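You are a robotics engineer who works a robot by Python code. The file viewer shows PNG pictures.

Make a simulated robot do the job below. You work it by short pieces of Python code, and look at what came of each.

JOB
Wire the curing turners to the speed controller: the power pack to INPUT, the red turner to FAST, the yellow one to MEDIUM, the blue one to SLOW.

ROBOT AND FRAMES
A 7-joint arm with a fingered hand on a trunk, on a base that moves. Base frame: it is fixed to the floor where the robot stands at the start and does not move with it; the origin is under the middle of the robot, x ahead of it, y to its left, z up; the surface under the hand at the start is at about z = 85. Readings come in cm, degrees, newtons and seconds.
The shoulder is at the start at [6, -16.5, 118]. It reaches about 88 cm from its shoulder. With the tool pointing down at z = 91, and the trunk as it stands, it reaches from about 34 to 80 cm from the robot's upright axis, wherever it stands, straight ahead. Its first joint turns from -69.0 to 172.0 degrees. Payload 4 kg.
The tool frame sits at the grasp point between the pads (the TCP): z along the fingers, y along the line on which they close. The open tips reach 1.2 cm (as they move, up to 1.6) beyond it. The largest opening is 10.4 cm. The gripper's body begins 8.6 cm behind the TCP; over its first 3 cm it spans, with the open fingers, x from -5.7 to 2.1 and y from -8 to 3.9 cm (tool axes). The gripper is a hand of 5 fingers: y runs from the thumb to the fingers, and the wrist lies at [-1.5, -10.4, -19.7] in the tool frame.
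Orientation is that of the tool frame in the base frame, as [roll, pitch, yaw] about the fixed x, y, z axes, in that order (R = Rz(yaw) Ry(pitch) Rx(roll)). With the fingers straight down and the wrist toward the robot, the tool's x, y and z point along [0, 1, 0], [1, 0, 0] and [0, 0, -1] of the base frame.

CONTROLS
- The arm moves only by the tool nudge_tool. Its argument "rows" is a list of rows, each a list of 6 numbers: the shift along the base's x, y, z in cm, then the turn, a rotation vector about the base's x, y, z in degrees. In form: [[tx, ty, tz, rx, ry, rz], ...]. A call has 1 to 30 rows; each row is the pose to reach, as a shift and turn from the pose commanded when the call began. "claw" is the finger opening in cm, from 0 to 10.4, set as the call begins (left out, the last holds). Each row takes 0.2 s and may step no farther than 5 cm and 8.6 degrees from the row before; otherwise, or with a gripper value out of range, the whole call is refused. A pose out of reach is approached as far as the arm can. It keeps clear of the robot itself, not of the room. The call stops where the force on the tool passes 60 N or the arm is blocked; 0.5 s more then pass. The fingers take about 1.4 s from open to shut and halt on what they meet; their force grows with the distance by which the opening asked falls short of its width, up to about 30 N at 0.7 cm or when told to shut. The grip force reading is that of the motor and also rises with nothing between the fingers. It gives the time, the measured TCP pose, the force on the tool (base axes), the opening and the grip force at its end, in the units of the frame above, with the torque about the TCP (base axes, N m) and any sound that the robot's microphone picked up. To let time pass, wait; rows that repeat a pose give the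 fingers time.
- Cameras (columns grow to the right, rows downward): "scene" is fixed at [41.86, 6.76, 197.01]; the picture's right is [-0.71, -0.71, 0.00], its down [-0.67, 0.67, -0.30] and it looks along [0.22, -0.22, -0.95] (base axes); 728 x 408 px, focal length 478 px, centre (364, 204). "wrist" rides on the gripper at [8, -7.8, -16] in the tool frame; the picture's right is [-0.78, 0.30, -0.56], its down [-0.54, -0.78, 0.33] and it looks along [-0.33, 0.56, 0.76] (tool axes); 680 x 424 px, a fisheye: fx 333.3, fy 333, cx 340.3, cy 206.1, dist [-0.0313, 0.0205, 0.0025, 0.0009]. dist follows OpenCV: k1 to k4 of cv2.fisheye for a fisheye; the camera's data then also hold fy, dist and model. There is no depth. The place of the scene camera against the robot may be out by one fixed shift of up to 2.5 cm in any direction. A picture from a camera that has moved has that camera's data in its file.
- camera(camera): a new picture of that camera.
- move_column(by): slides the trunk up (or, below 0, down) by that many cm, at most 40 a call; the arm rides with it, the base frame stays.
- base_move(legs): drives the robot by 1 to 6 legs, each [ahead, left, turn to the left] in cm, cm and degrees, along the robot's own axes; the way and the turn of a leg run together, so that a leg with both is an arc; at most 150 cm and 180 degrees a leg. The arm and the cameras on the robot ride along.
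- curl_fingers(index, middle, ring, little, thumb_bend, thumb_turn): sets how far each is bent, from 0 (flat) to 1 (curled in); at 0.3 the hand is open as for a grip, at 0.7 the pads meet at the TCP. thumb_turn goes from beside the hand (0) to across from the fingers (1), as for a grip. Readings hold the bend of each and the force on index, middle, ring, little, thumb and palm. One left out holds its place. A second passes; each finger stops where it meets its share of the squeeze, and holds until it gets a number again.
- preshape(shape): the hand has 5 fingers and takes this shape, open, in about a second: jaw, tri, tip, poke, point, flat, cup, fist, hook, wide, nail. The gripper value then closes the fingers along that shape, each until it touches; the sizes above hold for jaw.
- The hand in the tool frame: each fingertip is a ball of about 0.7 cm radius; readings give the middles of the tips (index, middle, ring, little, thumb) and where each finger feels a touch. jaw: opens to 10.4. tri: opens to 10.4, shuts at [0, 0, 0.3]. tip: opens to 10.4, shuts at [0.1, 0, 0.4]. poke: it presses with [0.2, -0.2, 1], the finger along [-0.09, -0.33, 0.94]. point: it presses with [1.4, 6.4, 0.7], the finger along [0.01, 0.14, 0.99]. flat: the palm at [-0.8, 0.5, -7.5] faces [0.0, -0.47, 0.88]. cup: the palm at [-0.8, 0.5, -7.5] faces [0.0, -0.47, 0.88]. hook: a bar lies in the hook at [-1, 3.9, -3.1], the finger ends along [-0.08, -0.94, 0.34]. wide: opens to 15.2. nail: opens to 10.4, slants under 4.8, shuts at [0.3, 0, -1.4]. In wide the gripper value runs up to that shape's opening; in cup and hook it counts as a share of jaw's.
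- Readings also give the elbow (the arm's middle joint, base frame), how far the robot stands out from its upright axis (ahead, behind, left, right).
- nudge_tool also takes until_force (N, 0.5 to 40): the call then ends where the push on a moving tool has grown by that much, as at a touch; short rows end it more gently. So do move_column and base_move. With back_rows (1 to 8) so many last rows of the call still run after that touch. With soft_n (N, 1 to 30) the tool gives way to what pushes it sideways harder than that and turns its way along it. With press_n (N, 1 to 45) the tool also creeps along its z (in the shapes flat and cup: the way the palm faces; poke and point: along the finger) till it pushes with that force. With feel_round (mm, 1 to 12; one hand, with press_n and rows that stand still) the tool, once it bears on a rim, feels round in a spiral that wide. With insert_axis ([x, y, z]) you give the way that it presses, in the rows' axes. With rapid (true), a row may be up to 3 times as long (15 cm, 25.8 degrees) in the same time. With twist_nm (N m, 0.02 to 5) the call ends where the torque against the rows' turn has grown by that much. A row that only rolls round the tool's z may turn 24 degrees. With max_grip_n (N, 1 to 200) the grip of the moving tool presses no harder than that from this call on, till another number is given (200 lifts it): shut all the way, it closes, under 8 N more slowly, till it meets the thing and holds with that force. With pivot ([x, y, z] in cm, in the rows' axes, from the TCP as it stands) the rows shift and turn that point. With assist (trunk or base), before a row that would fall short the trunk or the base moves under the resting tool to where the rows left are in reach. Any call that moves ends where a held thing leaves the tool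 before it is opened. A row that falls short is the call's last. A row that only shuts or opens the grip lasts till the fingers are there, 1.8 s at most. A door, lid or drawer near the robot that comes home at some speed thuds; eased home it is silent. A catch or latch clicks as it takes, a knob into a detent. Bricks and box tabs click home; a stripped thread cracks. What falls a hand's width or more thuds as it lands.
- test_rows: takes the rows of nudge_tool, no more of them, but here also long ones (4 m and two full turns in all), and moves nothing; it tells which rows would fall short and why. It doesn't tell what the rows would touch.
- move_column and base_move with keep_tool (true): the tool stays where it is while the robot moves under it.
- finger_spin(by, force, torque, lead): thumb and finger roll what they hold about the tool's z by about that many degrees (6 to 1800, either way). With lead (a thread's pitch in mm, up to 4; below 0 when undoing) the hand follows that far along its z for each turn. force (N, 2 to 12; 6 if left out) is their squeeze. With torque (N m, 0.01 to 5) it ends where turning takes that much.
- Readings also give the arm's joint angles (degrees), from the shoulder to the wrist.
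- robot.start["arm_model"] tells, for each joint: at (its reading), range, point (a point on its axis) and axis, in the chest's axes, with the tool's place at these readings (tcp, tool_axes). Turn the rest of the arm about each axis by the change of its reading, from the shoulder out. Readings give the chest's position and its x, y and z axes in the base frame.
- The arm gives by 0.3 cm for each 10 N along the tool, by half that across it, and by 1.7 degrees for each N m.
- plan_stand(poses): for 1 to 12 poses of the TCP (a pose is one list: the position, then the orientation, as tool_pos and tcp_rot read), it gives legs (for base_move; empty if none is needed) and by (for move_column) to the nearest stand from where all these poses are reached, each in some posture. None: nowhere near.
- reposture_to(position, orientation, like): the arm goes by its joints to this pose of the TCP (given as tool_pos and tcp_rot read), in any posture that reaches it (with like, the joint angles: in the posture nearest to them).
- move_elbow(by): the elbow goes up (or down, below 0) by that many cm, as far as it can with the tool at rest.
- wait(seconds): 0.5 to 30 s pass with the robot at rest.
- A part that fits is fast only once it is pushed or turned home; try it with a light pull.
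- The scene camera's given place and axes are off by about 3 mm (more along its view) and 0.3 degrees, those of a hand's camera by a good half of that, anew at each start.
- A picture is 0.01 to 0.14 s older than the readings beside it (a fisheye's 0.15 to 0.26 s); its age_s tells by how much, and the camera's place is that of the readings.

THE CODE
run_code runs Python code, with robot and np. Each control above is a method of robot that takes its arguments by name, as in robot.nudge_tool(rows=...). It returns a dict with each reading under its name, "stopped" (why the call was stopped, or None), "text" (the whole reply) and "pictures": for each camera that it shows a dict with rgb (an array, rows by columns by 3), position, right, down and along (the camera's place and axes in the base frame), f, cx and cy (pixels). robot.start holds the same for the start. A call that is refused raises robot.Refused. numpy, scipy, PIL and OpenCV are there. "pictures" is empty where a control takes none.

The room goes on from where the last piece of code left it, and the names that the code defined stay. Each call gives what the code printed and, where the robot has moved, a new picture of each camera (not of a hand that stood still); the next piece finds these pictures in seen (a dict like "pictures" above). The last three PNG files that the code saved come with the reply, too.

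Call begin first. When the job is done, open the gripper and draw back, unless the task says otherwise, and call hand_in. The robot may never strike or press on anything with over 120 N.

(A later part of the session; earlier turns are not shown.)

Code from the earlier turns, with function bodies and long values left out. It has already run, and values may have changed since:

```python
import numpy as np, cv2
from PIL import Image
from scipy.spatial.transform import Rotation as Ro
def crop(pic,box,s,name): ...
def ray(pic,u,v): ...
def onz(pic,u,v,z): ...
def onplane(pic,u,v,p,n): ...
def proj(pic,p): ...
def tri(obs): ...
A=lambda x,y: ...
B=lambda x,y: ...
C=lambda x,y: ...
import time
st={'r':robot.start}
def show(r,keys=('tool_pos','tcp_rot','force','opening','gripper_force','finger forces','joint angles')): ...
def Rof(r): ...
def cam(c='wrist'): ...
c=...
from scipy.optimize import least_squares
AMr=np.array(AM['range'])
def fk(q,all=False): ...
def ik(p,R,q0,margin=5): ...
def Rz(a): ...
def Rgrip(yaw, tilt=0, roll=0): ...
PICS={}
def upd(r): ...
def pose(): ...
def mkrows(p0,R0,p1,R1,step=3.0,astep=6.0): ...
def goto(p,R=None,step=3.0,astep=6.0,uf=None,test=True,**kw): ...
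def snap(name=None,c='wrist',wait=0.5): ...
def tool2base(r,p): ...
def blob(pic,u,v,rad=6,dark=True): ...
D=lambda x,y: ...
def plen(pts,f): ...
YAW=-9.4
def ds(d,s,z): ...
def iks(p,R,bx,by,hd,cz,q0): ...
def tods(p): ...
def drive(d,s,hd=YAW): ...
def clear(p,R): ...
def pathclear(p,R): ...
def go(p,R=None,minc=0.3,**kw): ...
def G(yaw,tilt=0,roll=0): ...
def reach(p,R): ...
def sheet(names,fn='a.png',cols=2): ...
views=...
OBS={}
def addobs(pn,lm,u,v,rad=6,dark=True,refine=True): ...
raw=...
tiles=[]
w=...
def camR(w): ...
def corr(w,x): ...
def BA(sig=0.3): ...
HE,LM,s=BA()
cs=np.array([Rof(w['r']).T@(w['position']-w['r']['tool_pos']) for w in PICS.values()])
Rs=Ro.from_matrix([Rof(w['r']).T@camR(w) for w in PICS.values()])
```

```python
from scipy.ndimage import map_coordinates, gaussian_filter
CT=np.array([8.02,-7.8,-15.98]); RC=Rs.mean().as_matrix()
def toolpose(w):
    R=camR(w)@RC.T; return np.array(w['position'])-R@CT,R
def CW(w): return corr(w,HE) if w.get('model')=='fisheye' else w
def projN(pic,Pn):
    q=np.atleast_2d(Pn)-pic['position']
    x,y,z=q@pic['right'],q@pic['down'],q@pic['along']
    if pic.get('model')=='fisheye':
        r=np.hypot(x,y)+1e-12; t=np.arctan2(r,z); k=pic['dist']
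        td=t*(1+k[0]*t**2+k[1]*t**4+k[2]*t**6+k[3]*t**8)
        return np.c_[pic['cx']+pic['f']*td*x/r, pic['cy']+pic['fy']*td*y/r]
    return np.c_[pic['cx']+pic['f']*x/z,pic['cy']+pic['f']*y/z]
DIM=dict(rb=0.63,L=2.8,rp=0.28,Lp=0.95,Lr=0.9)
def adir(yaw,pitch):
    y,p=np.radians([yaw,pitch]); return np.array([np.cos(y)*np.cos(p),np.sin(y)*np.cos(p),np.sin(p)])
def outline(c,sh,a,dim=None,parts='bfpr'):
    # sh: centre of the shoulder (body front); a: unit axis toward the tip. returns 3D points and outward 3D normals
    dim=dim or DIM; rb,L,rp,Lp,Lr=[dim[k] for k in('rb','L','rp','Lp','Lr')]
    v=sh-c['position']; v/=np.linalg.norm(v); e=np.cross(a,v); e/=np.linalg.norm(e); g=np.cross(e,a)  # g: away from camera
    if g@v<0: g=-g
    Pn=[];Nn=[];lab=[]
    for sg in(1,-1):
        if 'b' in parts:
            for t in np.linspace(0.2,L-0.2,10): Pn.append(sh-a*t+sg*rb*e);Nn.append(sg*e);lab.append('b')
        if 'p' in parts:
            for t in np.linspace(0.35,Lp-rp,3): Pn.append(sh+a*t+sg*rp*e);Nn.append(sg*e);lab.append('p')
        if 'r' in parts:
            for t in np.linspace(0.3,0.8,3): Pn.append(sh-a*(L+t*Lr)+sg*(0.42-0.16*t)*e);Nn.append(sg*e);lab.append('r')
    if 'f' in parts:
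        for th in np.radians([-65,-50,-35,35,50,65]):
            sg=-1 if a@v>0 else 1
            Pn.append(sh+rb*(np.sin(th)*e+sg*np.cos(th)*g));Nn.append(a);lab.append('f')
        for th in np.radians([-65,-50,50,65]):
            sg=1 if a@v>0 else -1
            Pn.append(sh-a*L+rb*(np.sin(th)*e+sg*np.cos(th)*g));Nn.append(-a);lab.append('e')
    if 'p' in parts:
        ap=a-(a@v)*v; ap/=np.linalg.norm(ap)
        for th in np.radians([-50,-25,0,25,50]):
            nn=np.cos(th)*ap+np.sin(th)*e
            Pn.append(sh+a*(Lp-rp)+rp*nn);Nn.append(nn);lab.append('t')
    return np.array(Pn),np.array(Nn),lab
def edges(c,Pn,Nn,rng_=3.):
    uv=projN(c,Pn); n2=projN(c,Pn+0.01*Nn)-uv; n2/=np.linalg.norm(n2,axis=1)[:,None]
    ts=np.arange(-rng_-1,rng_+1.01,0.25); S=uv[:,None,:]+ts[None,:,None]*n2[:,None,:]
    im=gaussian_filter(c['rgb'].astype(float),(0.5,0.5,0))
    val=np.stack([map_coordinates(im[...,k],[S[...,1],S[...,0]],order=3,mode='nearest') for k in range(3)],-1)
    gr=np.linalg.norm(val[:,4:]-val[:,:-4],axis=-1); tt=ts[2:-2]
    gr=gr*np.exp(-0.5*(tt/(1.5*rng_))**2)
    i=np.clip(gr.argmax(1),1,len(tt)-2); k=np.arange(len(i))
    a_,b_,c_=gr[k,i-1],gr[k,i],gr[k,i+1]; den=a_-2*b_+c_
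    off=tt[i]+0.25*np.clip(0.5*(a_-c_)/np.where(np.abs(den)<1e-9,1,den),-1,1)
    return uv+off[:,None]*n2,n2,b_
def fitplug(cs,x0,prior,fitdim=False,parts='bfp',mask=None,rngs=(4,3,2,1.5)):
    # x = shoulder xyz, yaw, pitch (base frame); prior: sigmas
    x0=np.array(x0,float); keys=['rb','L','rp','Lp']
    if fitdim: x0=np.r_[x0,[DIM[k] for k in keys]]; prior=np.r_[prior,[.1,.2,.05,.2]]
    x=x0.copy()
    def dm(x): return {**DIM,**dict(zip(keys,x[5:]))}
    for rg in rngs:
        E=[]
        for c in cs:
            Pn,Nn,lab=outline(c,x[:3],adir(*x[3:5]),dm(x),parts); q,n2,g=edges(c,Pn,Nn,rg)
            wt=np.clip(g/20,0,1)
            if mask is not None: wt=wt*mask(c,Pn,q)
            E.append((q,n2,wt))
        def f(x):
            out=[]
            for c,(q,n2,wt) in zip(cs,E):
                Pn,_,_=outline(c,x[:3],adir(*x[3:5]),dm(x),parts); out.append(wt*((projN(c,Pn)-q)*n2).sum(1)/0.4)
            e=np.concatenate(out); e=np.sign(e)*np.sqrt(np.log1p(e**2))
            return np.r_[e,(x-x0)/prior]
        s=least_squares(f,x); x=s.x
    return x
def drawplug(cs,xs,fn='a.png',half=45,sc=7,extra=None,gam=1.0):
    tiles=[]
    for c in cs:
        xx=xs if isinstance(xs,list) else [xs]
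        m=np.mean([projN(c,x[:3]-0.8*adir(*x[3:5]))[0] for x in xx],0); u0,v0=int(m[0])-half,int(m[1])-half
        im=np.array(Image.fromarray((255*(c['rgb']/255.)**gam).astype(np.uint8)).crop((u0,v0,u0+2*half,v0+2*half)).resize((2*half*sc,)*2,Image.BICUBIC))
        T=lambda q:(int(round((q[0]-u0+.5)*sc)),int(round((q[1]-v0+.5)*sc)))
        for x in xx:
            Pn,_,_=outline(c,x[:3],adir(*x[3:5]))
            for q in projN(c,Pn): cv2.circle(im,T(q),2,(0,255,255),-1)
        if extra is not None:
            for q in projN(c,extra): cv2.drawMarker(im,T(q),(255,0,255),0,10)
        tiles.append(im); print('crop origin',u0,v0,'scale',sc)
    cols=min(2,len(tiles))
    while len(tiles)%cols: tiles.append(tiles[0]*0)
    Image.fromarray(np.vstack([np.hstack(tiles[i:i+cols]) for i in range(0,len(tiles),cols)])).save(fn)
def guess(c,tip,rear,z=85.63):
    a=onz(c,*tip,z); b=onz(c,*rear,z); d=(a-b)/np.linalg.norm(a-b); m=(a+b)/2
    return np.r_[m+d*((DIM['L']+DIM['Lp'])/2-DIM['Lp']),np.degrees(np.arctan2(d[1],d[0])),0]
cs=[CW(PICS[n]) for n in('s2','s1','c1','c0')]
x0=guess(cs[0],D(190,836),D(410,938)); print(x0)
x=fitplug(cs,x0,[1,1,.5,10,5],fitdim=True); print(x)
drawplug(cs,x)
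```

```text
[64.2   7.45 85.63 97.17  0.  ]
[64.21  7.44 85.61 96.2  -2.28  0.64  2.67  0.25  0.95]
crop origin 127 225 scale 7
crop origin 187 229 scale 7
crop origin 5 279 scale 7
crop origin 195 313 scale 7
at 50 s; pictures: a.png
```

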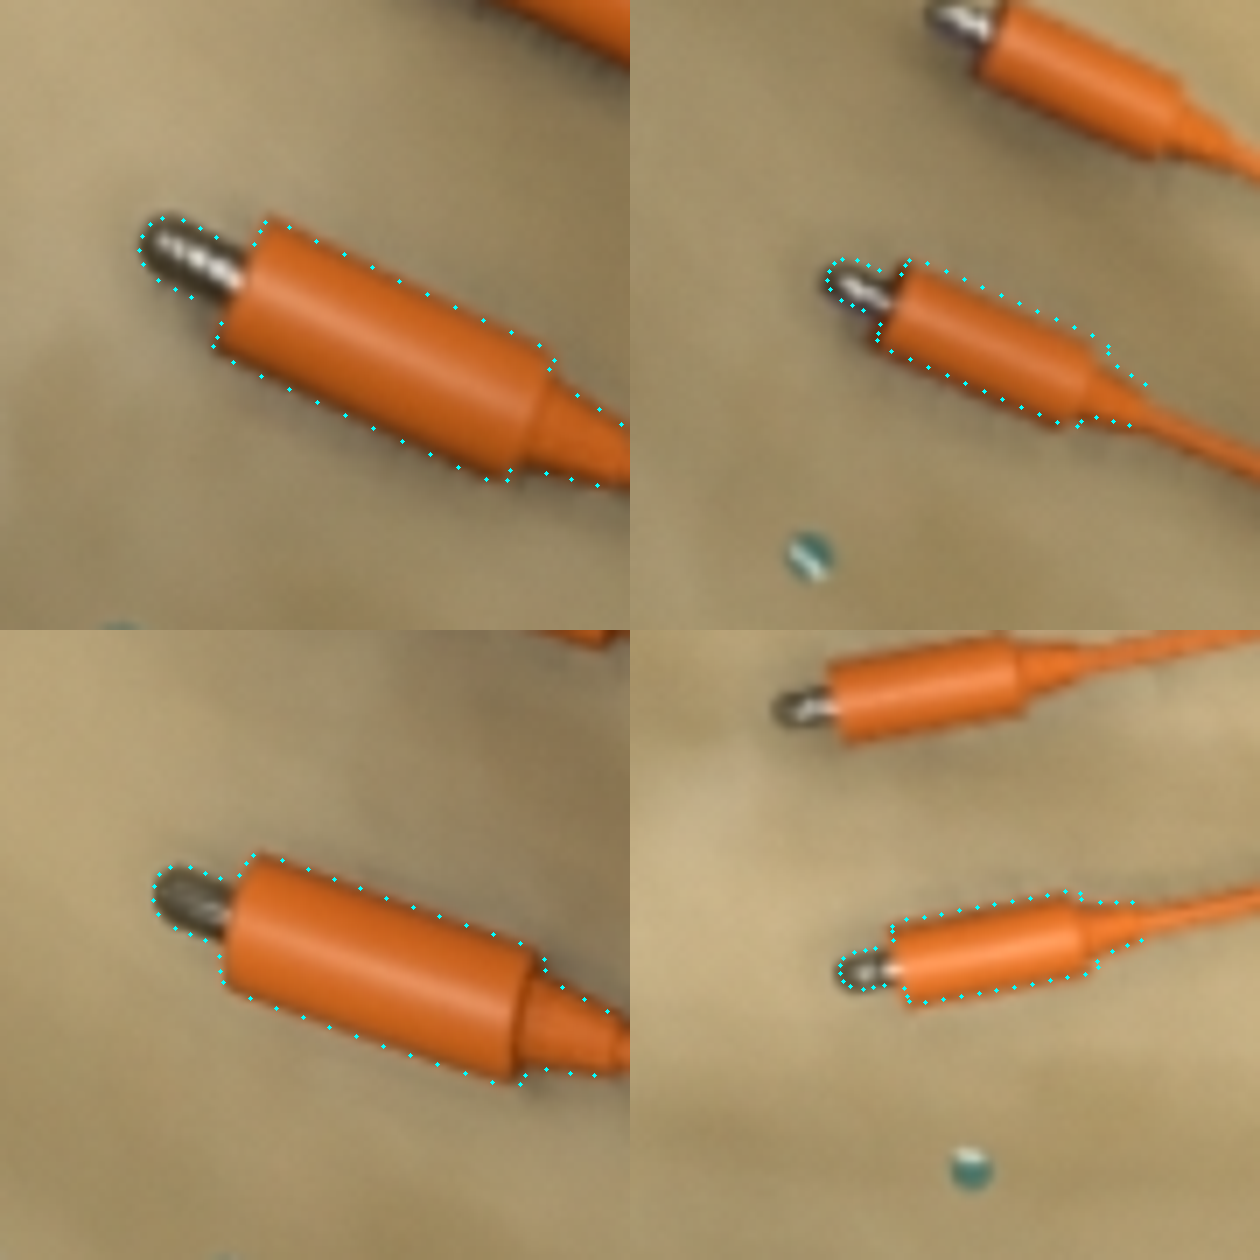

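```python
DIM.update(rb=0.64,L=2.7,rp=0.275,Lp=0.95)
r=go(ds(68,24,96),G(45,25,5))
r=upd(robot.preshape(shape='tip'))
PIN=np.array([0.04,0,0.31])
def grasp_pose(x,back=1.5,tilt=20,roll=0,h=0,pin=None):
    pin=PIN if pin is None else pin
    R=Rgrip(x[3],tilt,roll); c=x[:3]-back*adir(x[3],0); c[2]=85.7+h
    return c-R@pin,R
xo=x[:5].copy()
p,R=grasp_pose(xo,h=3)
r=go(p,R,claw=2.6); show(r); print(r['fingertips'])
w=snap('g1'); c=CW(w)
x=fitplug([c],np.r_[xo[:2],85.64,xo[3],0],[1,1,.02,10,.5]); print(x)
pt,Rt=toolpose(w); print(pt,r['tool_pos'],p)
drawplug([c],x,half=70,sc=6,extra=np.array([pt+Rt@f for f in w['r']['fingertips']]))
```

```text
TEST: would fall short: row 1 (row 1: joint 3, 5 at its end (1 is at the shoulder); short by 7.5 cm and 39.0 degrees; another posture of the arm reaches the last pose; with assist the robot looks for a place from which the rows are in reach)
fingertips at the last pose, as now bent (base frame): [[70.0, 6.6, 88.6], [64.3, 3.4, 93.1], [64.2, 1.6, 93.3], [64.2, 0.3, 93.5], [58.5, 5.3, 88.8]]
Traceback (most recent call last):
  File "code18", line 12, in <module>
    r=go(p,R,claw=2.6); show(r); print(r['fingertips'])
  File "code12", line 24, in go
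    return goto(p,R,**kw)
  File "code7", line 10, in goto
    print('TEST:',t['text']); raise RuntimeError('not in reach')
                              ^^^^^^^^^^^^^^^^^^^^^^^^^^^^^^^^^^
RuntimeError: not in reach
at 53 s; pictures: scene, wrist
```

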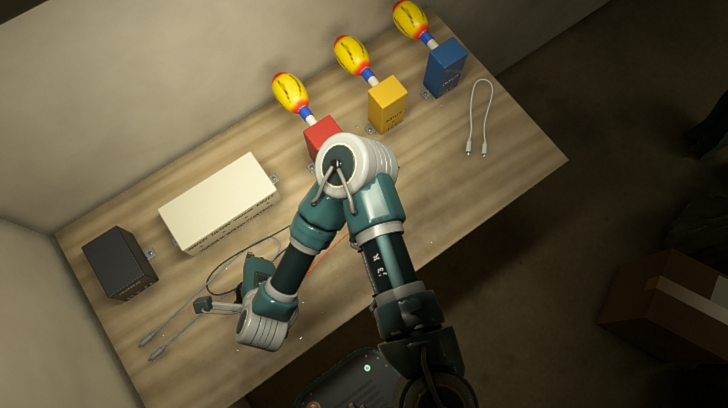

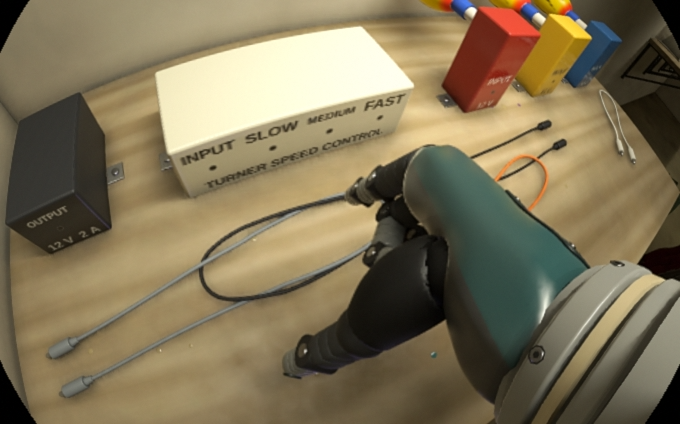

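```python
BR=AMr.copy(); BR[4]=[-164,20]; BR[5]=[-20,115]
def bestq(p,R,bd,bs,hd,cz,q0=(65,30,-75,90,-130,80,-60)):
    b=ds(bd,bs,cz); Rb=Rz(YAW+hd); pl=Rb.T@(p-b); Rl=Rb.T@R
    def f(q):
        pp,RR=fk(q); m=np.minimum(q-BR[:,0],BR[:,1]-q); m[3]=min(q[3]-25,BR[3,1]-q[3])
        return np.r_[(pp-pl)*3,Ro.from_matrix(RR@Rl.T).as_rotvec()*90,np.exp(-np.clip(m,-30,200)/12)]
    s=least_squares(f,np.array(q0,float),max_nfev=40,x_scale=10); q=s.x
    m=np.minimum(q-BR[:,0],BR[:,1]-q); m[3]=min(q[3]-25,BR[3,1]-q[3])
    return m.min()-20*np.linalg.norm(s.fun[:6]),q
def stands(poses,D_=(8,16,24),S_=(10,18,26),H_=(-20,0,20),Z_=(120,130),n=8):
    out=[]
    for bd in D_:
        for bs in S_:
            for hd in H_:
                for cz in Z_:
                    rr=[bestq(p,R,bd,bs,hd,cz) for p,R in poses]
                    out.append((min(a for a,_ in rr),bd,bs,hd,cz,[np.round(q) for _,q in rr]))
    out.sort(key=lambda a:-a[0])
    for o in out[:n]: print(round(o[0]),o[1:5],*o[5])
    return out
t0=time.time()
o=stands([grasp_pose(xo)],n=12); print(time.time()-t0)
show(st['r'])
```

```text
41 (8, 18, -20, 120) [  75.   18.  -98.   90. -119.   38. -127.]
41 (8, 26, 0, 120) [  74.   55.  -97.  103. -118.   32. -129.]
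39 (8, 26, 0, 130) [  60.   49.  -94.   92. -125.   24. -130.]
38 (8, 18, -20, 130) [  66.   15. -101.   78. -124.   29. -130.]
36 (16, 26, -20, 120) [  73.   37.  -98.  108. -123.   38. -127.]
35 (8, 18, 0, 120) [  68.   45.  -90.  103. -129.   41. -118.]
34 (8, 26, 20, 130) [  13.   68.  -43.  102. -130.   27. -133.]
34 (8, 26, -20, 120) [  82.   27. -106.   90. -105.   29. -138.]
33 (16, 26, -20, 130) [  60.   34.  -96.   97. -131.   31. -132.]
31 (8, 26, 20, 120) [  36.   82.  -61.  113. -122.   31. -126.]
31 (8, 10, -20, 120) [  73.    8.  -96.   86. -126.   43. -119.]
31 (16, 18, -20, 120) [  68.   27.  -94.  108. -133.   46. -116.]
5.931940078735352
stopped: None | tool_pos=[70.98, 12.52, 95.98] tcp_rot=[-174.8, -25.4, 33.4] force=[-0.5, 0.7, 0.6] opening=9.6 gripper_force=0.0 finger forces=[0.0, 0.0, 0.1, 0.0, 0.0, 0.0] joint angles=[93.8, 21.3, -128.1, 128.2, -144.1, 85.4, -3.7]
at 53 s; pictures: none, as the robot has not moved
```

```python
def drive(d,s,hd=0,keep=False):
    hd=YAW+hd
    x,y,h=st['r']['robot x, y, heading']
    tgt=ds(d,s,0); v=Rz(-h)@(tgt-[x,y,0])
    legs=[]
    if np.hypot(v[0],v[1])>1: legs.append([float(v[0]),float(v[1]),0.])
    if abs(hd-h)>1: legs.append([0,0,float(hd-h)])
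    if not legs: return st['r']
    r=upd(robot.base_move(legs=legs,**({'keep_tool':True} if keep else {}))); print('drive',r['stopped'],tods(np.r_[r['robot x, y, heading'][:2],0]),r['robot x, y, heading'][2]-YAW,r['stands out']); return r
def trunk(z,keep=True):
    r=upd(robot.move_column(by=float(z-st['r']['chest position'][2]),keep_tool=keep)); print('trunk',r['stopped'],r['chest position']); return r
go(ds(68,22,100),claw=2.6)
drive(13,23,-12,keep=True); trunk(121); show(st['r'])
p,R=grasp_pose(xo,h=8)
r=go(p,R); show(r)
p,R=grasp_pose(xo,h=3)
r=go(p,R); show(r); print(r['fingertips'])
w=snap('g1'); c=CW(w)
x=fitplug([c],np.r_[xo[:2],85.64,xo[3],0],[1,1,.02,10,.5]); print(x)
pt,Rt=toolpose(w); print(pt,r['tool_pos'],p)
drawplug([c],x,half=70,sc=6,extra=np.array([pt+Rt@f for f in w['r']['fingertips']]))
```

```text
drive None [13.07 23.27  0.  ] -11.799999999999999 [58.1, 24.0, 24.0, 27.2]
trunk None [16.58, 20.26, 121.15]
stopped: None | tool_pos=[70.9, 10.65, 100.1] tcp_rot=[-174.5, -25.2, 33.1] force=[0.3, -0.4, 1.4] opening=2.48 gripper_force=0.2 finger forces=[0.0, 0.0, 0.1, 0.0, 0.1, 0.0] joint angles=[107.7, 12.4, -113.9, 106.9, -120.4, 71.5, -33.4]
stopped: None | tool_pos=[64.26, 5.85, 93.83] tcp_rot=[179.9, -20.0, 96.7] force=[0.2, 0.7, -0.3] opening=2.48 gripper_force=0.1 finger forces=[0.0, 0.0, 0.0, 0.0, 0.0, 0.1] joint angles=[107.2, 32.9, -128.3, 112.1, -123.5, 23.2, -98.1]
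stopped: None | tool_pos=[64.27, 5.94, 88.99] tcp_rot=[179.9, -20.1, 96.1] force=[-0.7, 0.3, -0.4] opening=2.48 gripper_force=0.1 finger forces=[0.1, 0.0, 0.0, 0.0, 0.0, 0.1] joint angles=[97.5, 33.3, -125.2, 109.0, -133.1, 24.5, -95.1]
[[0.05, 1.9, 0.42], [-0.9, -0.41, -4.69], [-2.52, -0.67, -5.55], [-3.75, -0.73, -6.28], [-0.05, -2.13, 0.32]]
[64.17  7.57 85.64 96.46  0.11]
[64.39  5.92 88.97] [64.27, 5.94, 88.99] [64.39  5.81 88.98]
crop origin 238 209 scale 6
at 65 s; pictures: scene, wrist, a.png
```

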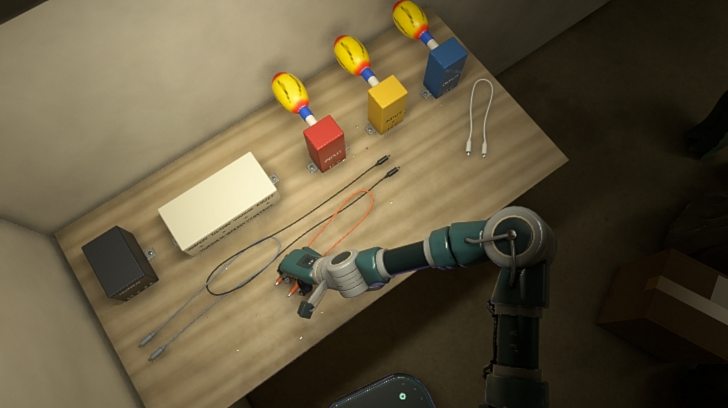

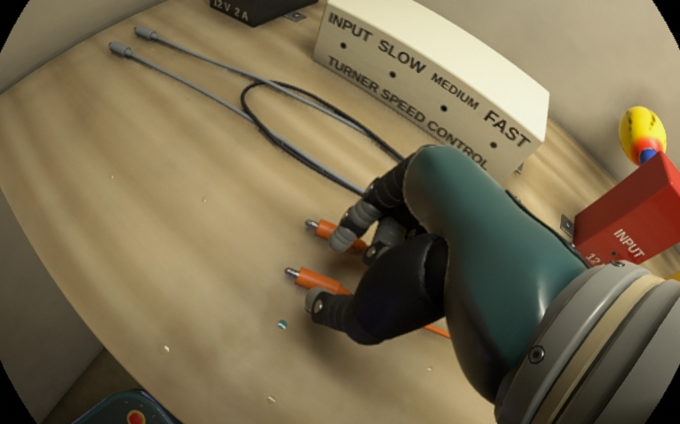

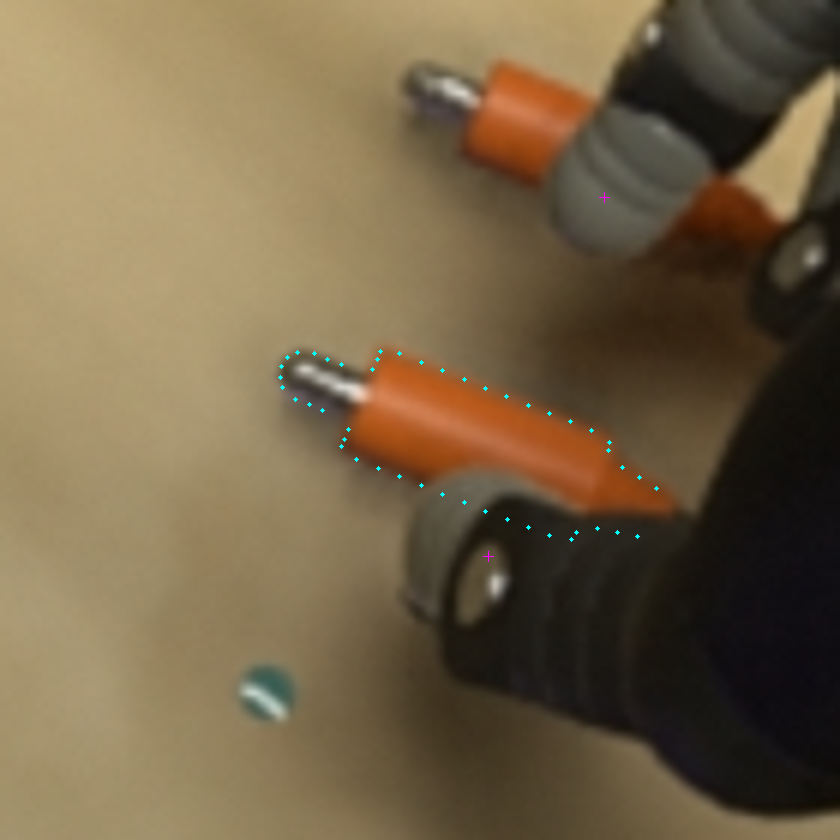

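```python
def rel(v,n=1,**kw):
    v=np.array(list(v)+[0]*(6-len(v)),float)
    return upd(robot.nudge_tool(rows=[list(map(float,v*(i+1)/n)) for i in range(n)],**kw))
xo=x.copy()
p,R=grasp_pose(xo,h=0.8)
r=go(p,R,step=1); show(r)
r=rel([0,0,-1.2],12,until_force=2.0); show(r); print(r['text'])
w=snap('g2'); c=CW(w); pt,Rt=toolpose(w); print(pt,[pt+Rt@f for f in w['r']['fingertips']],w['r']['mean force'])
drawplug([c],xo,half=70,sc=6,extra=np.array([pt+Rt@f for f in w['r']['fingertips']]))
```

```text
stopped: None | tool_pos=[64.64, 5.66, 86.66] tcp_rot=[-179.5, -19.9, 96.4] force=[-1.1, 0.0, 0.8] opening=2.48 gripper_force=0.0 finger forces=[0.0, 0.0, 0.0, 0.1, 0.1, 0.1] joint angles=[94.4, 32.5, -125.2, 106.5, -134.8, 23.6, -95.6]
stopped: stopped in row 7: the force on the tool changed by as much as was asked; the commanded pose now lies on the row's line, as far along as the tool got | tool_pos=[64.38, 5.77, 86.26] tcp_rot=[-179.5, -19.9, 96.4] force=[-1.3, 0.0, 0.0] opening=2.64 gripper_force=0.1 finger forces=[0.1, 0.0, 0.0, 0.0, 0.0, 0.1] joint angles=[93.5, 32.5, -124.9, 106.2, -135.5, 23.6, -95.5]
time: 68.0
tool_pos: [64.38, 5.77, 86.26]
tcp_rot: [-179.5, -19.9, 96.4]
force: [-1.3, 0.0, 0.0]
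ft_torque: [0.05, 0.02, 0.01]
opening: 2.64
gripper_force: 0.1
shape: tip
bend: [0.6, 0.93, 0.95, 0.96, 0.6, 1.0]
finger forces: [0.1, 0.0, 0.0, 0.0, 0.0, 0.1]
fingertips: [[0.05, 1.9, 0.42], [-0.9, -0.41, -4.69], [-2.52, -0.67, -5.55], [-3.75, -0.73, -6.28], [-0.05, -2.13, 0.32]]
joint angles: [93.5, 32.5, -124.9, 106.2, -135.5, 23.6, -95.5]
elbow: [37.62, -23.29, 121.77]
joints allow a turn about the tool's z of: [330.0, -90.0]
trunk travel left (down, up): [-70.7, 20.3]
robot x, y, heading: [16.7, 20.82, -21.2]
stands out: [56.6, 24.0, 24.0, 41.3]
chest position: [16.61, 20.24, 121.21]
chest axes: [[0.9306, -0.3659, -0.0027], [0.3659, 0.9306, 0.002], [0.0018, -0.0029, 1.0]]
stopped in row 7: the force on the tool changed by as much as was asked; the commanded pose now lies on the row's line, as far along as the tool got
[64.47  5.74 86.32] [array([66.33,  6.14, 85.93]), array([64.37,  3.27, 90.42]), array([64.32,  1.43, 90.68]), array([64.42,  0.03, 90.95]), array([62.31,  5.56, 86.15])] [-0.06, 0.07, 0.13]
crop origin 243 195 scale 6
at 68 s; pictures: scene, wrist, a.png
```

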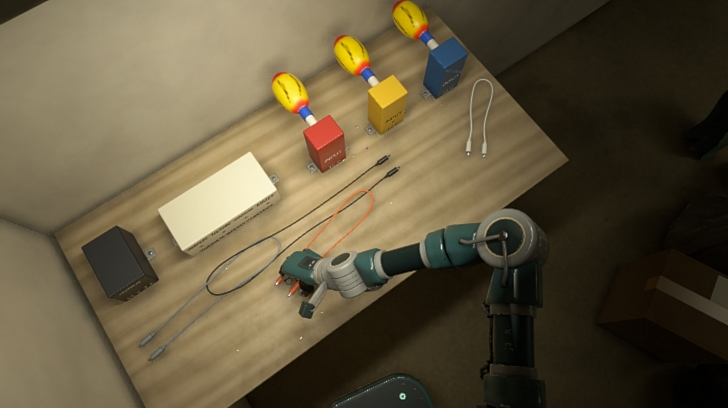

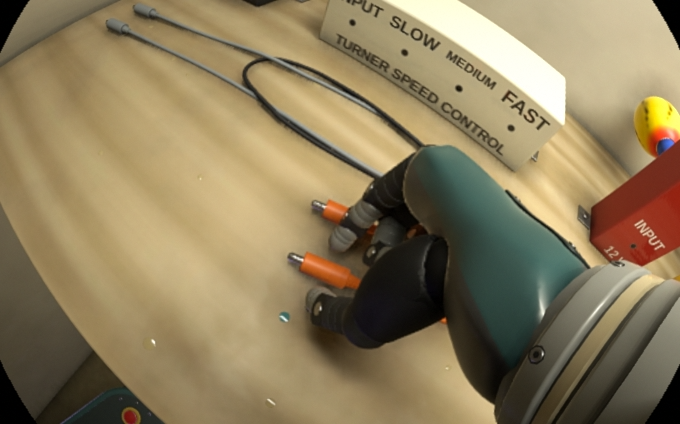

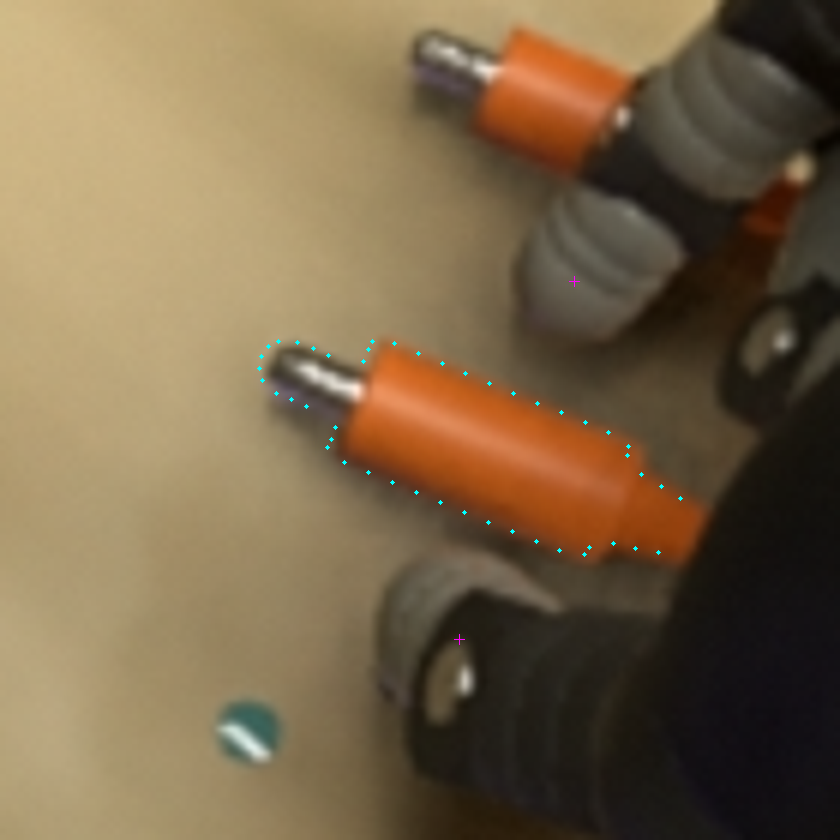

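```python
def mf(t=0.6):
    r=upd(robot.wait(seconds=t)); return np.array(r['mean force'])
for i in range(6):
    rel([0,0,-0.1]); f=mf(); w=snap(wait=0); pt,Rt=toolpose(w); ft=np.array(st['r']['fingertips'])
    print(f,st['r']['finger forces'],pt,(pt+Rt@ft[0])[2].round(2),(pt+Rt@ft[4])[2].round(2))
    if f[2]>2.5: break
```

```text
[ 0.11 -0.06  0.19] [0.3, 0.0, 0.0, 0.1, 0.1, 0.0] [64.44  5.7  86.26] 85.87 86.09
[-0.33 -1.3   3.43] [2.7, 0.0, 0.1, 0.1, 0.2, 0.0] [64.42  5.95 86.26] 85.84 86.19
at 71 s; pictures: scene, wrist
```

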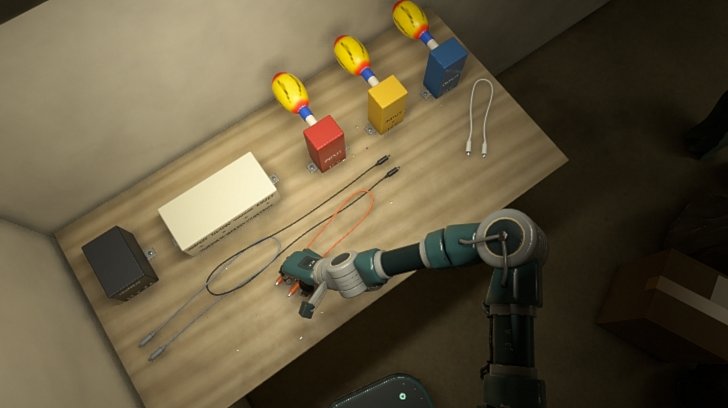

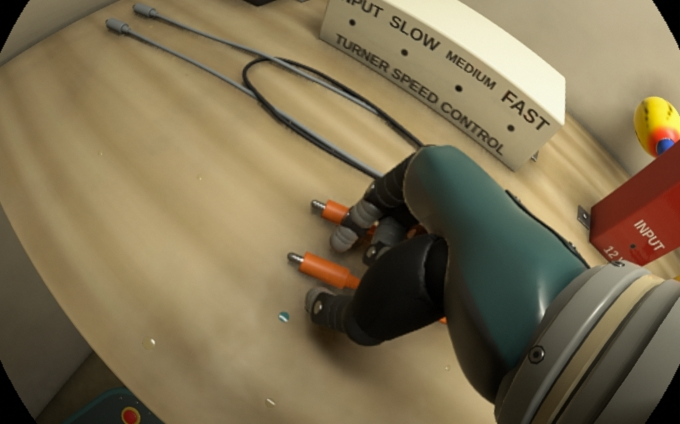

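```python
rel([0,0,0.5])
p,R=grasp_pose(xo,h=0.6,roll=-3.5,back=1.45); r=go(p,R,step=1); show(r)
for i in range(8):
    rel([0,0,-0.1]); f=mf(); print(f,st['r']['finger forces'],st['r']['tool_pos'])
    if f[2]>1.2: break
w=snap('g3',wait=0)
r=rel([0,0,0],3,claw=0,max_grip_n=8); show(r); print(r['fingertips'],r.get('mean force'))
w=snap('g4'); print(w['r']['text'])
def zoom(names,box=(260,200,380,320),sc=6,fn='a.png',gam=1.0):
    t=[np.array(Image.fromarray((255*(PICS[n]['rgb']/255.)**gam).astype(np.uint8)).crop(box).resize(((box[2]-box[0])*sc,(box[3]-box[1])*sc),Image.BICUBIC)) for n in names]
    Image.fromarray(np.hstack(t)).save(fn)
zoom(['g3','g4'])
```

```text
stopped: None | tool_pos=[64.26, 5.87, 86.45] tcp_rot=[176.1, -19.9, 97.9] force=[-0.9, -0.4, -0.1] opening=2.47 gripper_force=0.0 finger forces=[0.0, 0.0, 0.1, 0.0, 0.1, 0.0] joint angles=[88.8, 36.0, -119.9, 108.5, -144.7, 25.9, -93.0]
[-0.18 -0.06  0.58] [0.0, 0.0, 0.0, 0.0, 0.0, 0.1] [64.22, 5.84, 86.59]
[-0.44 -0.71  2.13] [0.0, 0.1, 0.1, 0.1, 1.8, 0.0] [64.26, 5.84, 86.52]
stopped: None | tool_pos=[64.34, 5.87, 86.31] tcp_rot=[176.0, -20.0, 98.0] force=[-0.2, 0.2, 1.4] opening=0.66 gripper_force=7.7 finger forces=[7.0, 0.0, 0.0, 0.0, 6.7, 0.0] joint angles=[86.6, 36.4, -118.3, 107.9, -144.7, 26.3, -94.7]
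[[0.03, 0.82, 0.42], [-0.91, -0.3, -5.49], [-2.44, -0.61, -6.32], [-3.66, -0.72, -6.78], [0.01, -1.25, 0.29]] [-0.27, -0.17, 0.87]
time: 77.1
tool_pos: [64.34, 5.86, 86.31]
tcp_rot: [176.0, -20.0, 98.0]
force: [0.7, 0.2, 2.2]
mean force: [-0.18, 0.28, 1.3]
ft_torque: [0.0, 0.02, -0.04]
opening: 0.67
gripper_force: 8.2
shape: tip
bend: [0.68, 1.0, 1.0, 1.0, 0.65, 1.0]
finger forces: [7.1, 0.0, 0.0, 0.1, 6.8, 0.0]
fingertips: [[0.03, 0.82, 0.42], [-0.85, -0.22, -5.82], [-2.51, -0.61, -6.55], [-3.7, -0.56, -6.94], [0.01, -1.25, 0.29]]
touch: [[0.13, 0.24, 0.48], -, -, -, [0.0, -0.83, 0.5]]
joint angles: [86.6, 36.4, -118.3, 107.8, -144.7, 26.3, -94.7]
elbow: [35.29, -24.87, 119.22]
trunk travel left (down, up): [-71.3, 19.7]
robot x, y, heading: [16.7, 20.82, -21.2]
stands out: [56.0, 24.0, 24.0, 43.0]
chest position: [16.5, 20.25, 121.81]
chest axes: [[0.9306, -0.3659, -0.0025], [0.3659, 0.9306, 0.0022], [0.0016, -0.0029, 1.0]]
at 77 s; pictures: scene, wrist, a.png
```

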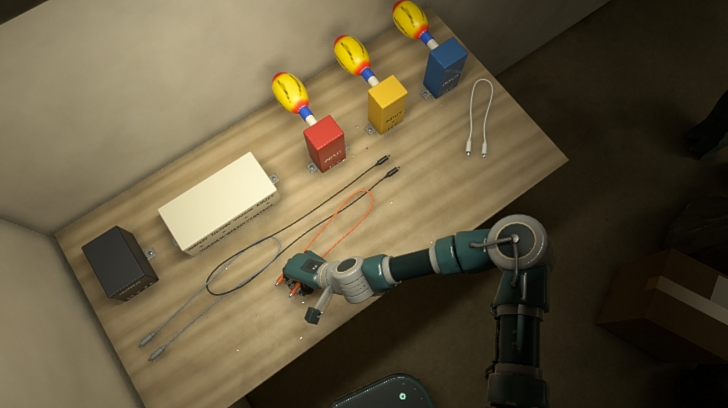

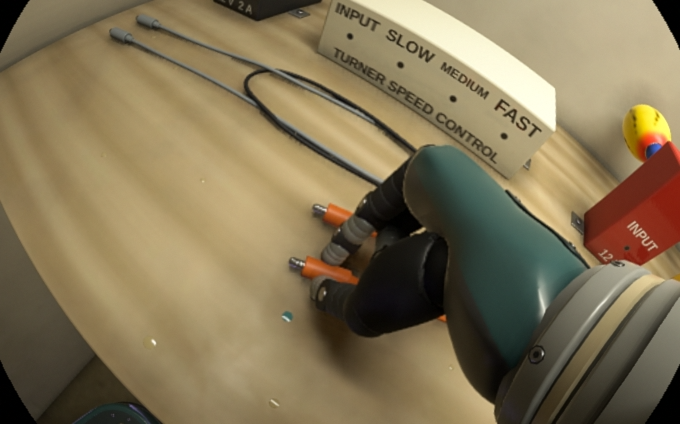

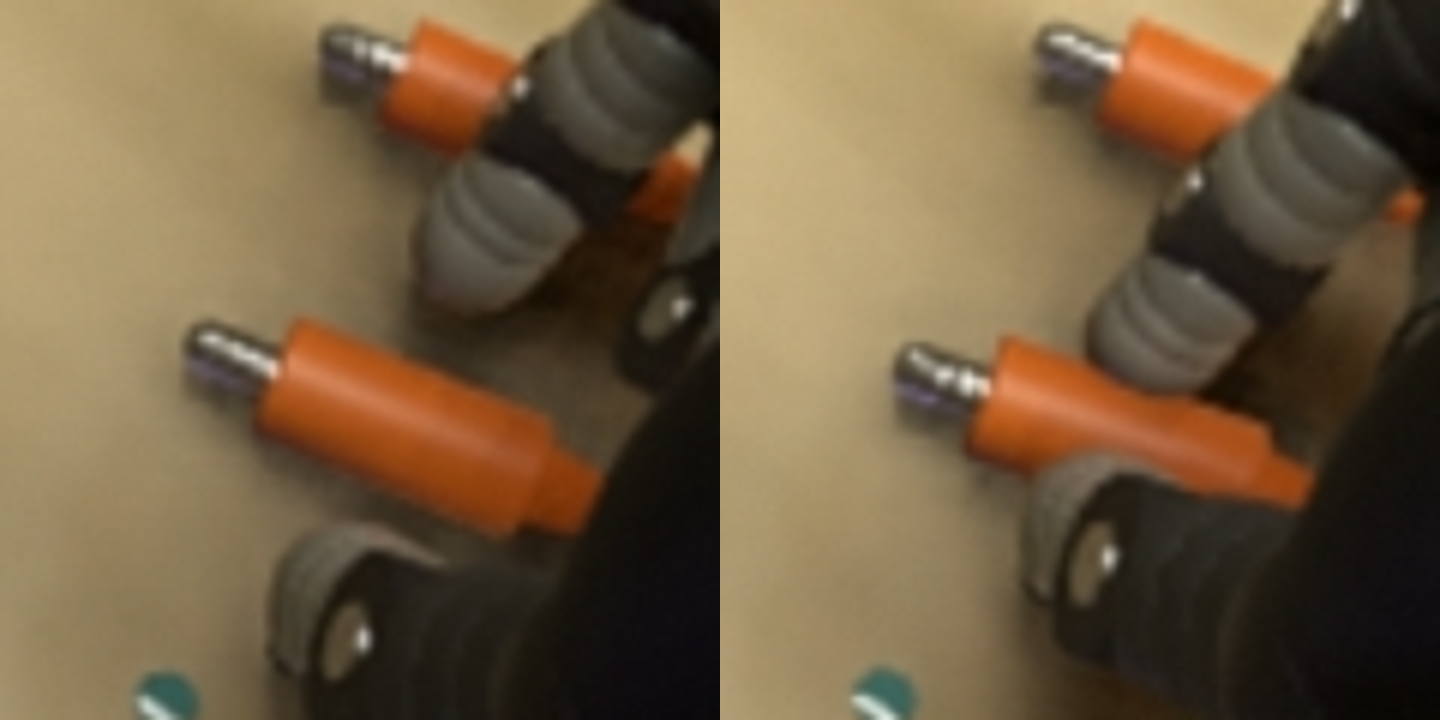

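```python
r=rel([0,0,2.5],5); show(r); print(r['fingertips'],r.get('touch'))
snap('g5')
r=rel([0,0,0],4,claw=0,max_grip_n=16); show(r); print(r['fingertips'],r.get('touch'))
snap('g6'); print(st['r']['fingertips'],st['r'].get('touch'))
zoom(['g4','g5','g6'],sc=5)
```

```text
stopped: None | tool_pos=[64.2, 5.91, 88.83] tcp_rot=[176.1, -19.9, 98.0] force=[-0.4, 0.1, 0.4] opening=0.66 gripper_force=8.2 finger forces=[6.1, 0.0, 0.0, 0.0, 6.2, 0.0] joint angles=[90.5, 36.9, -118.9, 110.1, -140.8, 27.0, -95.7]
[[0.03, 0.82, 0.42], [-0.78, -0.23, -5.88], [-2.52, -0.42, -6.64], [-3.64, -0.55, -7.08], [0.01, -1.25, 0.29]] [[0.05, 0.37, 0.65], None, None, None, [0.07, -0.84, 0.56]]
stopped: stopped in row 4: the held thing left the tool; the commanded pose is now the measured one | tool_pos=[64.11, 6.01, 88.88] tcp_rot=[176.0, -19.9, 97.9] force=[1.1, -0.1, -0.7] opening=0.0 gripper_force=4.3 finger forces=[0.0, 0.0, 0.1, 0.0, 0.1, 0.0] joint angles=[90.7, 36.9, -119.0, 110.2, -140.7, 27.0, -95.8]
[[0.18, 0.51, 0.43], [-0.73, -0.32, -4.73], [-2.58, -0.73, -5.62], [-3.49, -0.81, -6.18], [0.0, -0.9, 0.29]] None
[[0.13, 0.3, 0.4], [-0.75, -0.34, -5.02], [-2.5, -0.71, -5.89], [-3.59, -0.79, -6.47], [-0.12, -0.48, 0.13]] None
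at 81 s; pictures: scene, wrist, a.png
```

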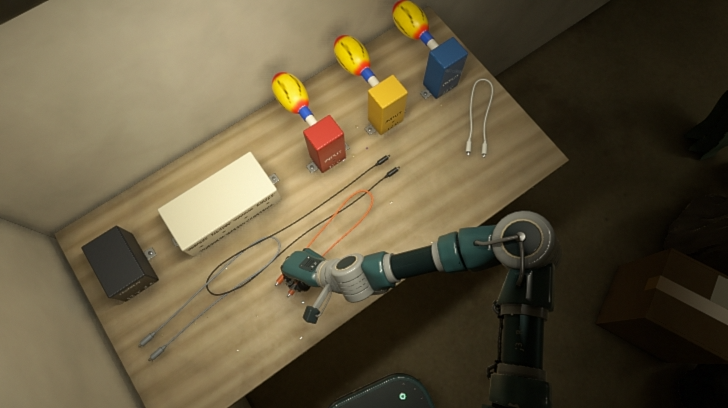

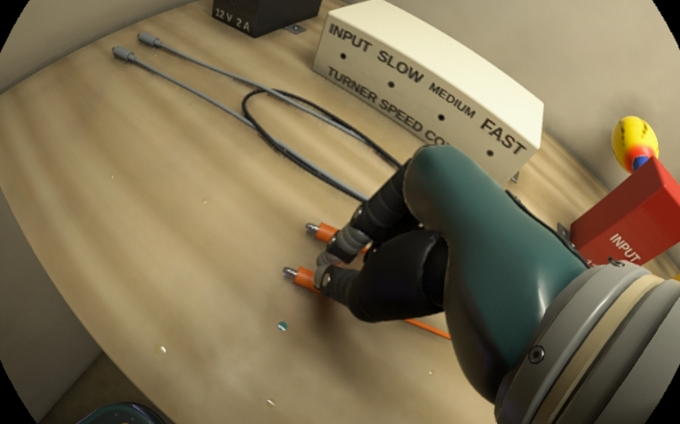

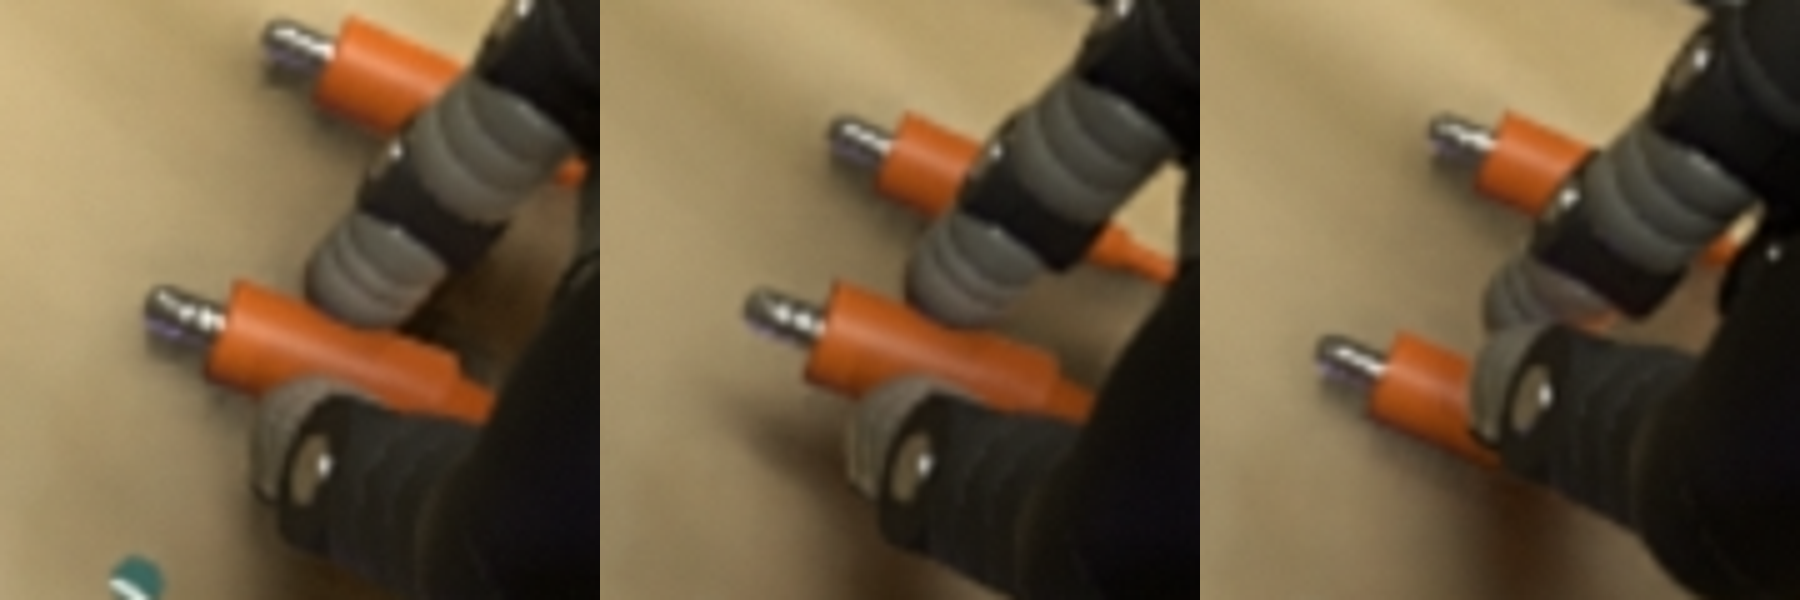

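```python
rel([0,0,2.5],2)
r=upd(robot.preshape(shape='nail'))
r=rel([0,0,0],3,claw=2.4); print(r['fingertips'],r['opening'])
PINN=np.array([0.25,0,-1.44])
p,R=grasp_pose(xo,h=3,tilt=10,pin=PINN); r=go(p,R); show(r)
w=snap('g1'); c=CW(w)
x=fitplug([c],np.r_[xo[:2],85.64,xo[3],0],[1,1,.02,10,.5],rngs=(6,4,3,2,1.5)); print(x)
pt,Rt=toolpose(w); print(pt,r['tool_pos'],p)
drawplug([c],x,half=70,sc=6,extra=np.array([pt+Rt@f for f in w['r']['fingertips']]))
```

```text
[[0.14, 1.93, -1.4], [-0.81, -0.4, -4.71], [-2.51, -0.73, -5.5], [-3.55, -0.75, -6.19], [0.24, -2.08, -1.51]] 2.36
stopped: None | tool_pos=[64.3, 6.36, 87.09] tcp_rot=[-180.0, -10.0, 96.6] force=[-0.3, -0.3, 0.0] opening=2.36 gripper_force=0.1 finger forces=[0.0, 0.1, 0.0, 0.0, 0.1, 0.0] joint angles=[92.4, 30.3, -120.9, 109.5, -139.1, 37.7, -96.4]
[64.21  7.76 85.64 96.95 -0.05]
[64.41  6.31 87.34] [64.3, 6.36, 87.09] [64.34  6.08 87.24]
crop origin 242 200 scale 6
at 87 s; pictures: scene, wrist, a.png
```

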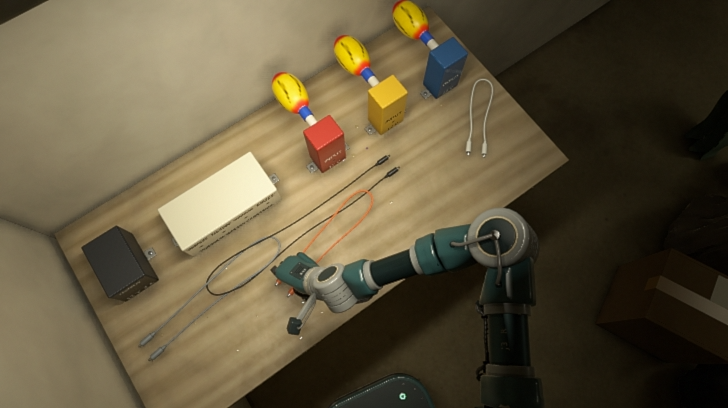

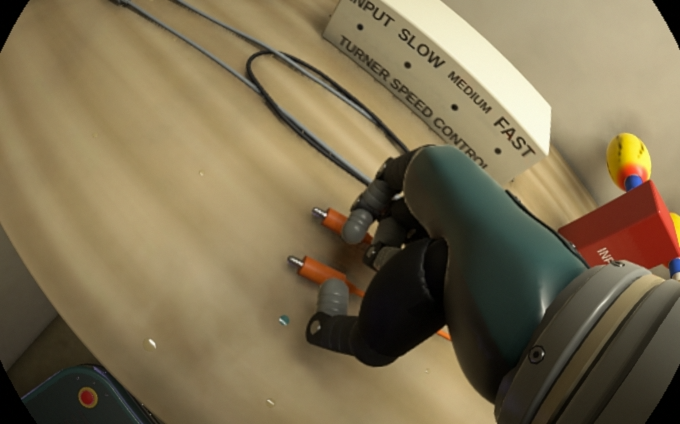

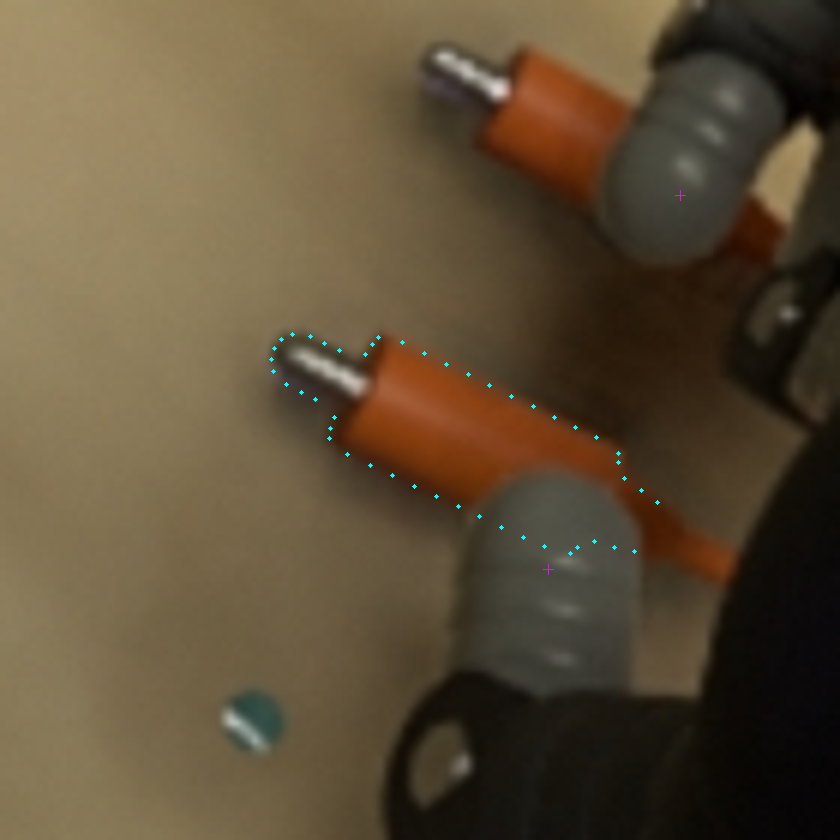

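```python
xo=x.copy()
p,R=grasp_pose(xo,h=1.2,tilt=10,pin=PINN,back=1.6); r=go(p,R,step=1,claw=2.0); show(r)
r=rel([0,0,-1.6],12,until_force=2.5); show(r); print(r.get('touch'))
f=mf(); w=snap('g2',wait=0); c=CW(w); pt,Rt=toolpose(w); print(f,pt,[(pt+Rt@f) for f in w['r']['fingertips']],w['r']['fingertips'],w['r'].get('touch'))
drawplug([c],xo,half=70,sc=6,extra=np.array([pt+Rt@f for f in w['r']['fingertips']]))
```

```text
stopped: None | tool_pos=[64.3, 6.28, 85.23] tcp_rot=[-180.0, -10.0, 96.6] force=[-0.1, -0.2, 0.4] opening=1.94 gripper_force=0.0 finger forces=[0.0, 0.0, 0.0, 0.0, 0.1, 0.1] joint angles=[89.6, 29.8, -120.7, 107.7, -141.8, 37.2, -95.8]
stopped: stopped in row 4: the force on the tool changed by as much as was asked; the commanded pose now lies on the row's line, as far along as the tool got | tool_pos=[64.38, 6.15, 85.09] tcp_rot=[179.9, -10.0, 96.6] force=[0.2, 0.5, 0.7] opening=2.04 gripper_force=0.1 finger forces=[1.4, 0.0, 0.1, 0.0, 0.1, 0.0] joint angles=[89.3, 29.9, -120.6, 107.5, -142.2, 37.1, -95.8]
[[-0.2, 3.61, -1.37], None, None, None, None]
[-0.33  0.16  1.12] [64.43  6.29 85.25] [array([66.12,  6.48, 86.66]), array([64.18,  4.57, 89.68]), array([64.1 ,  2.79, 90.22]), array([64.19,  1.48, 90.71]), array([62.69,  5.96, 86.8 ])] [[0.24, 1.7, -1.39], [-0.88, -0.44, -4.66], [-2.51, -0.73, -5.5], [-3.72, -0.79, -6.21], [0.15, -1.77, -1.55]] [[-0.16, 3.65, -1.7], None, None, None, None]
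crop origin 254 190 scale 6
at 90 s; pictures: scene, wrist, a.png
```

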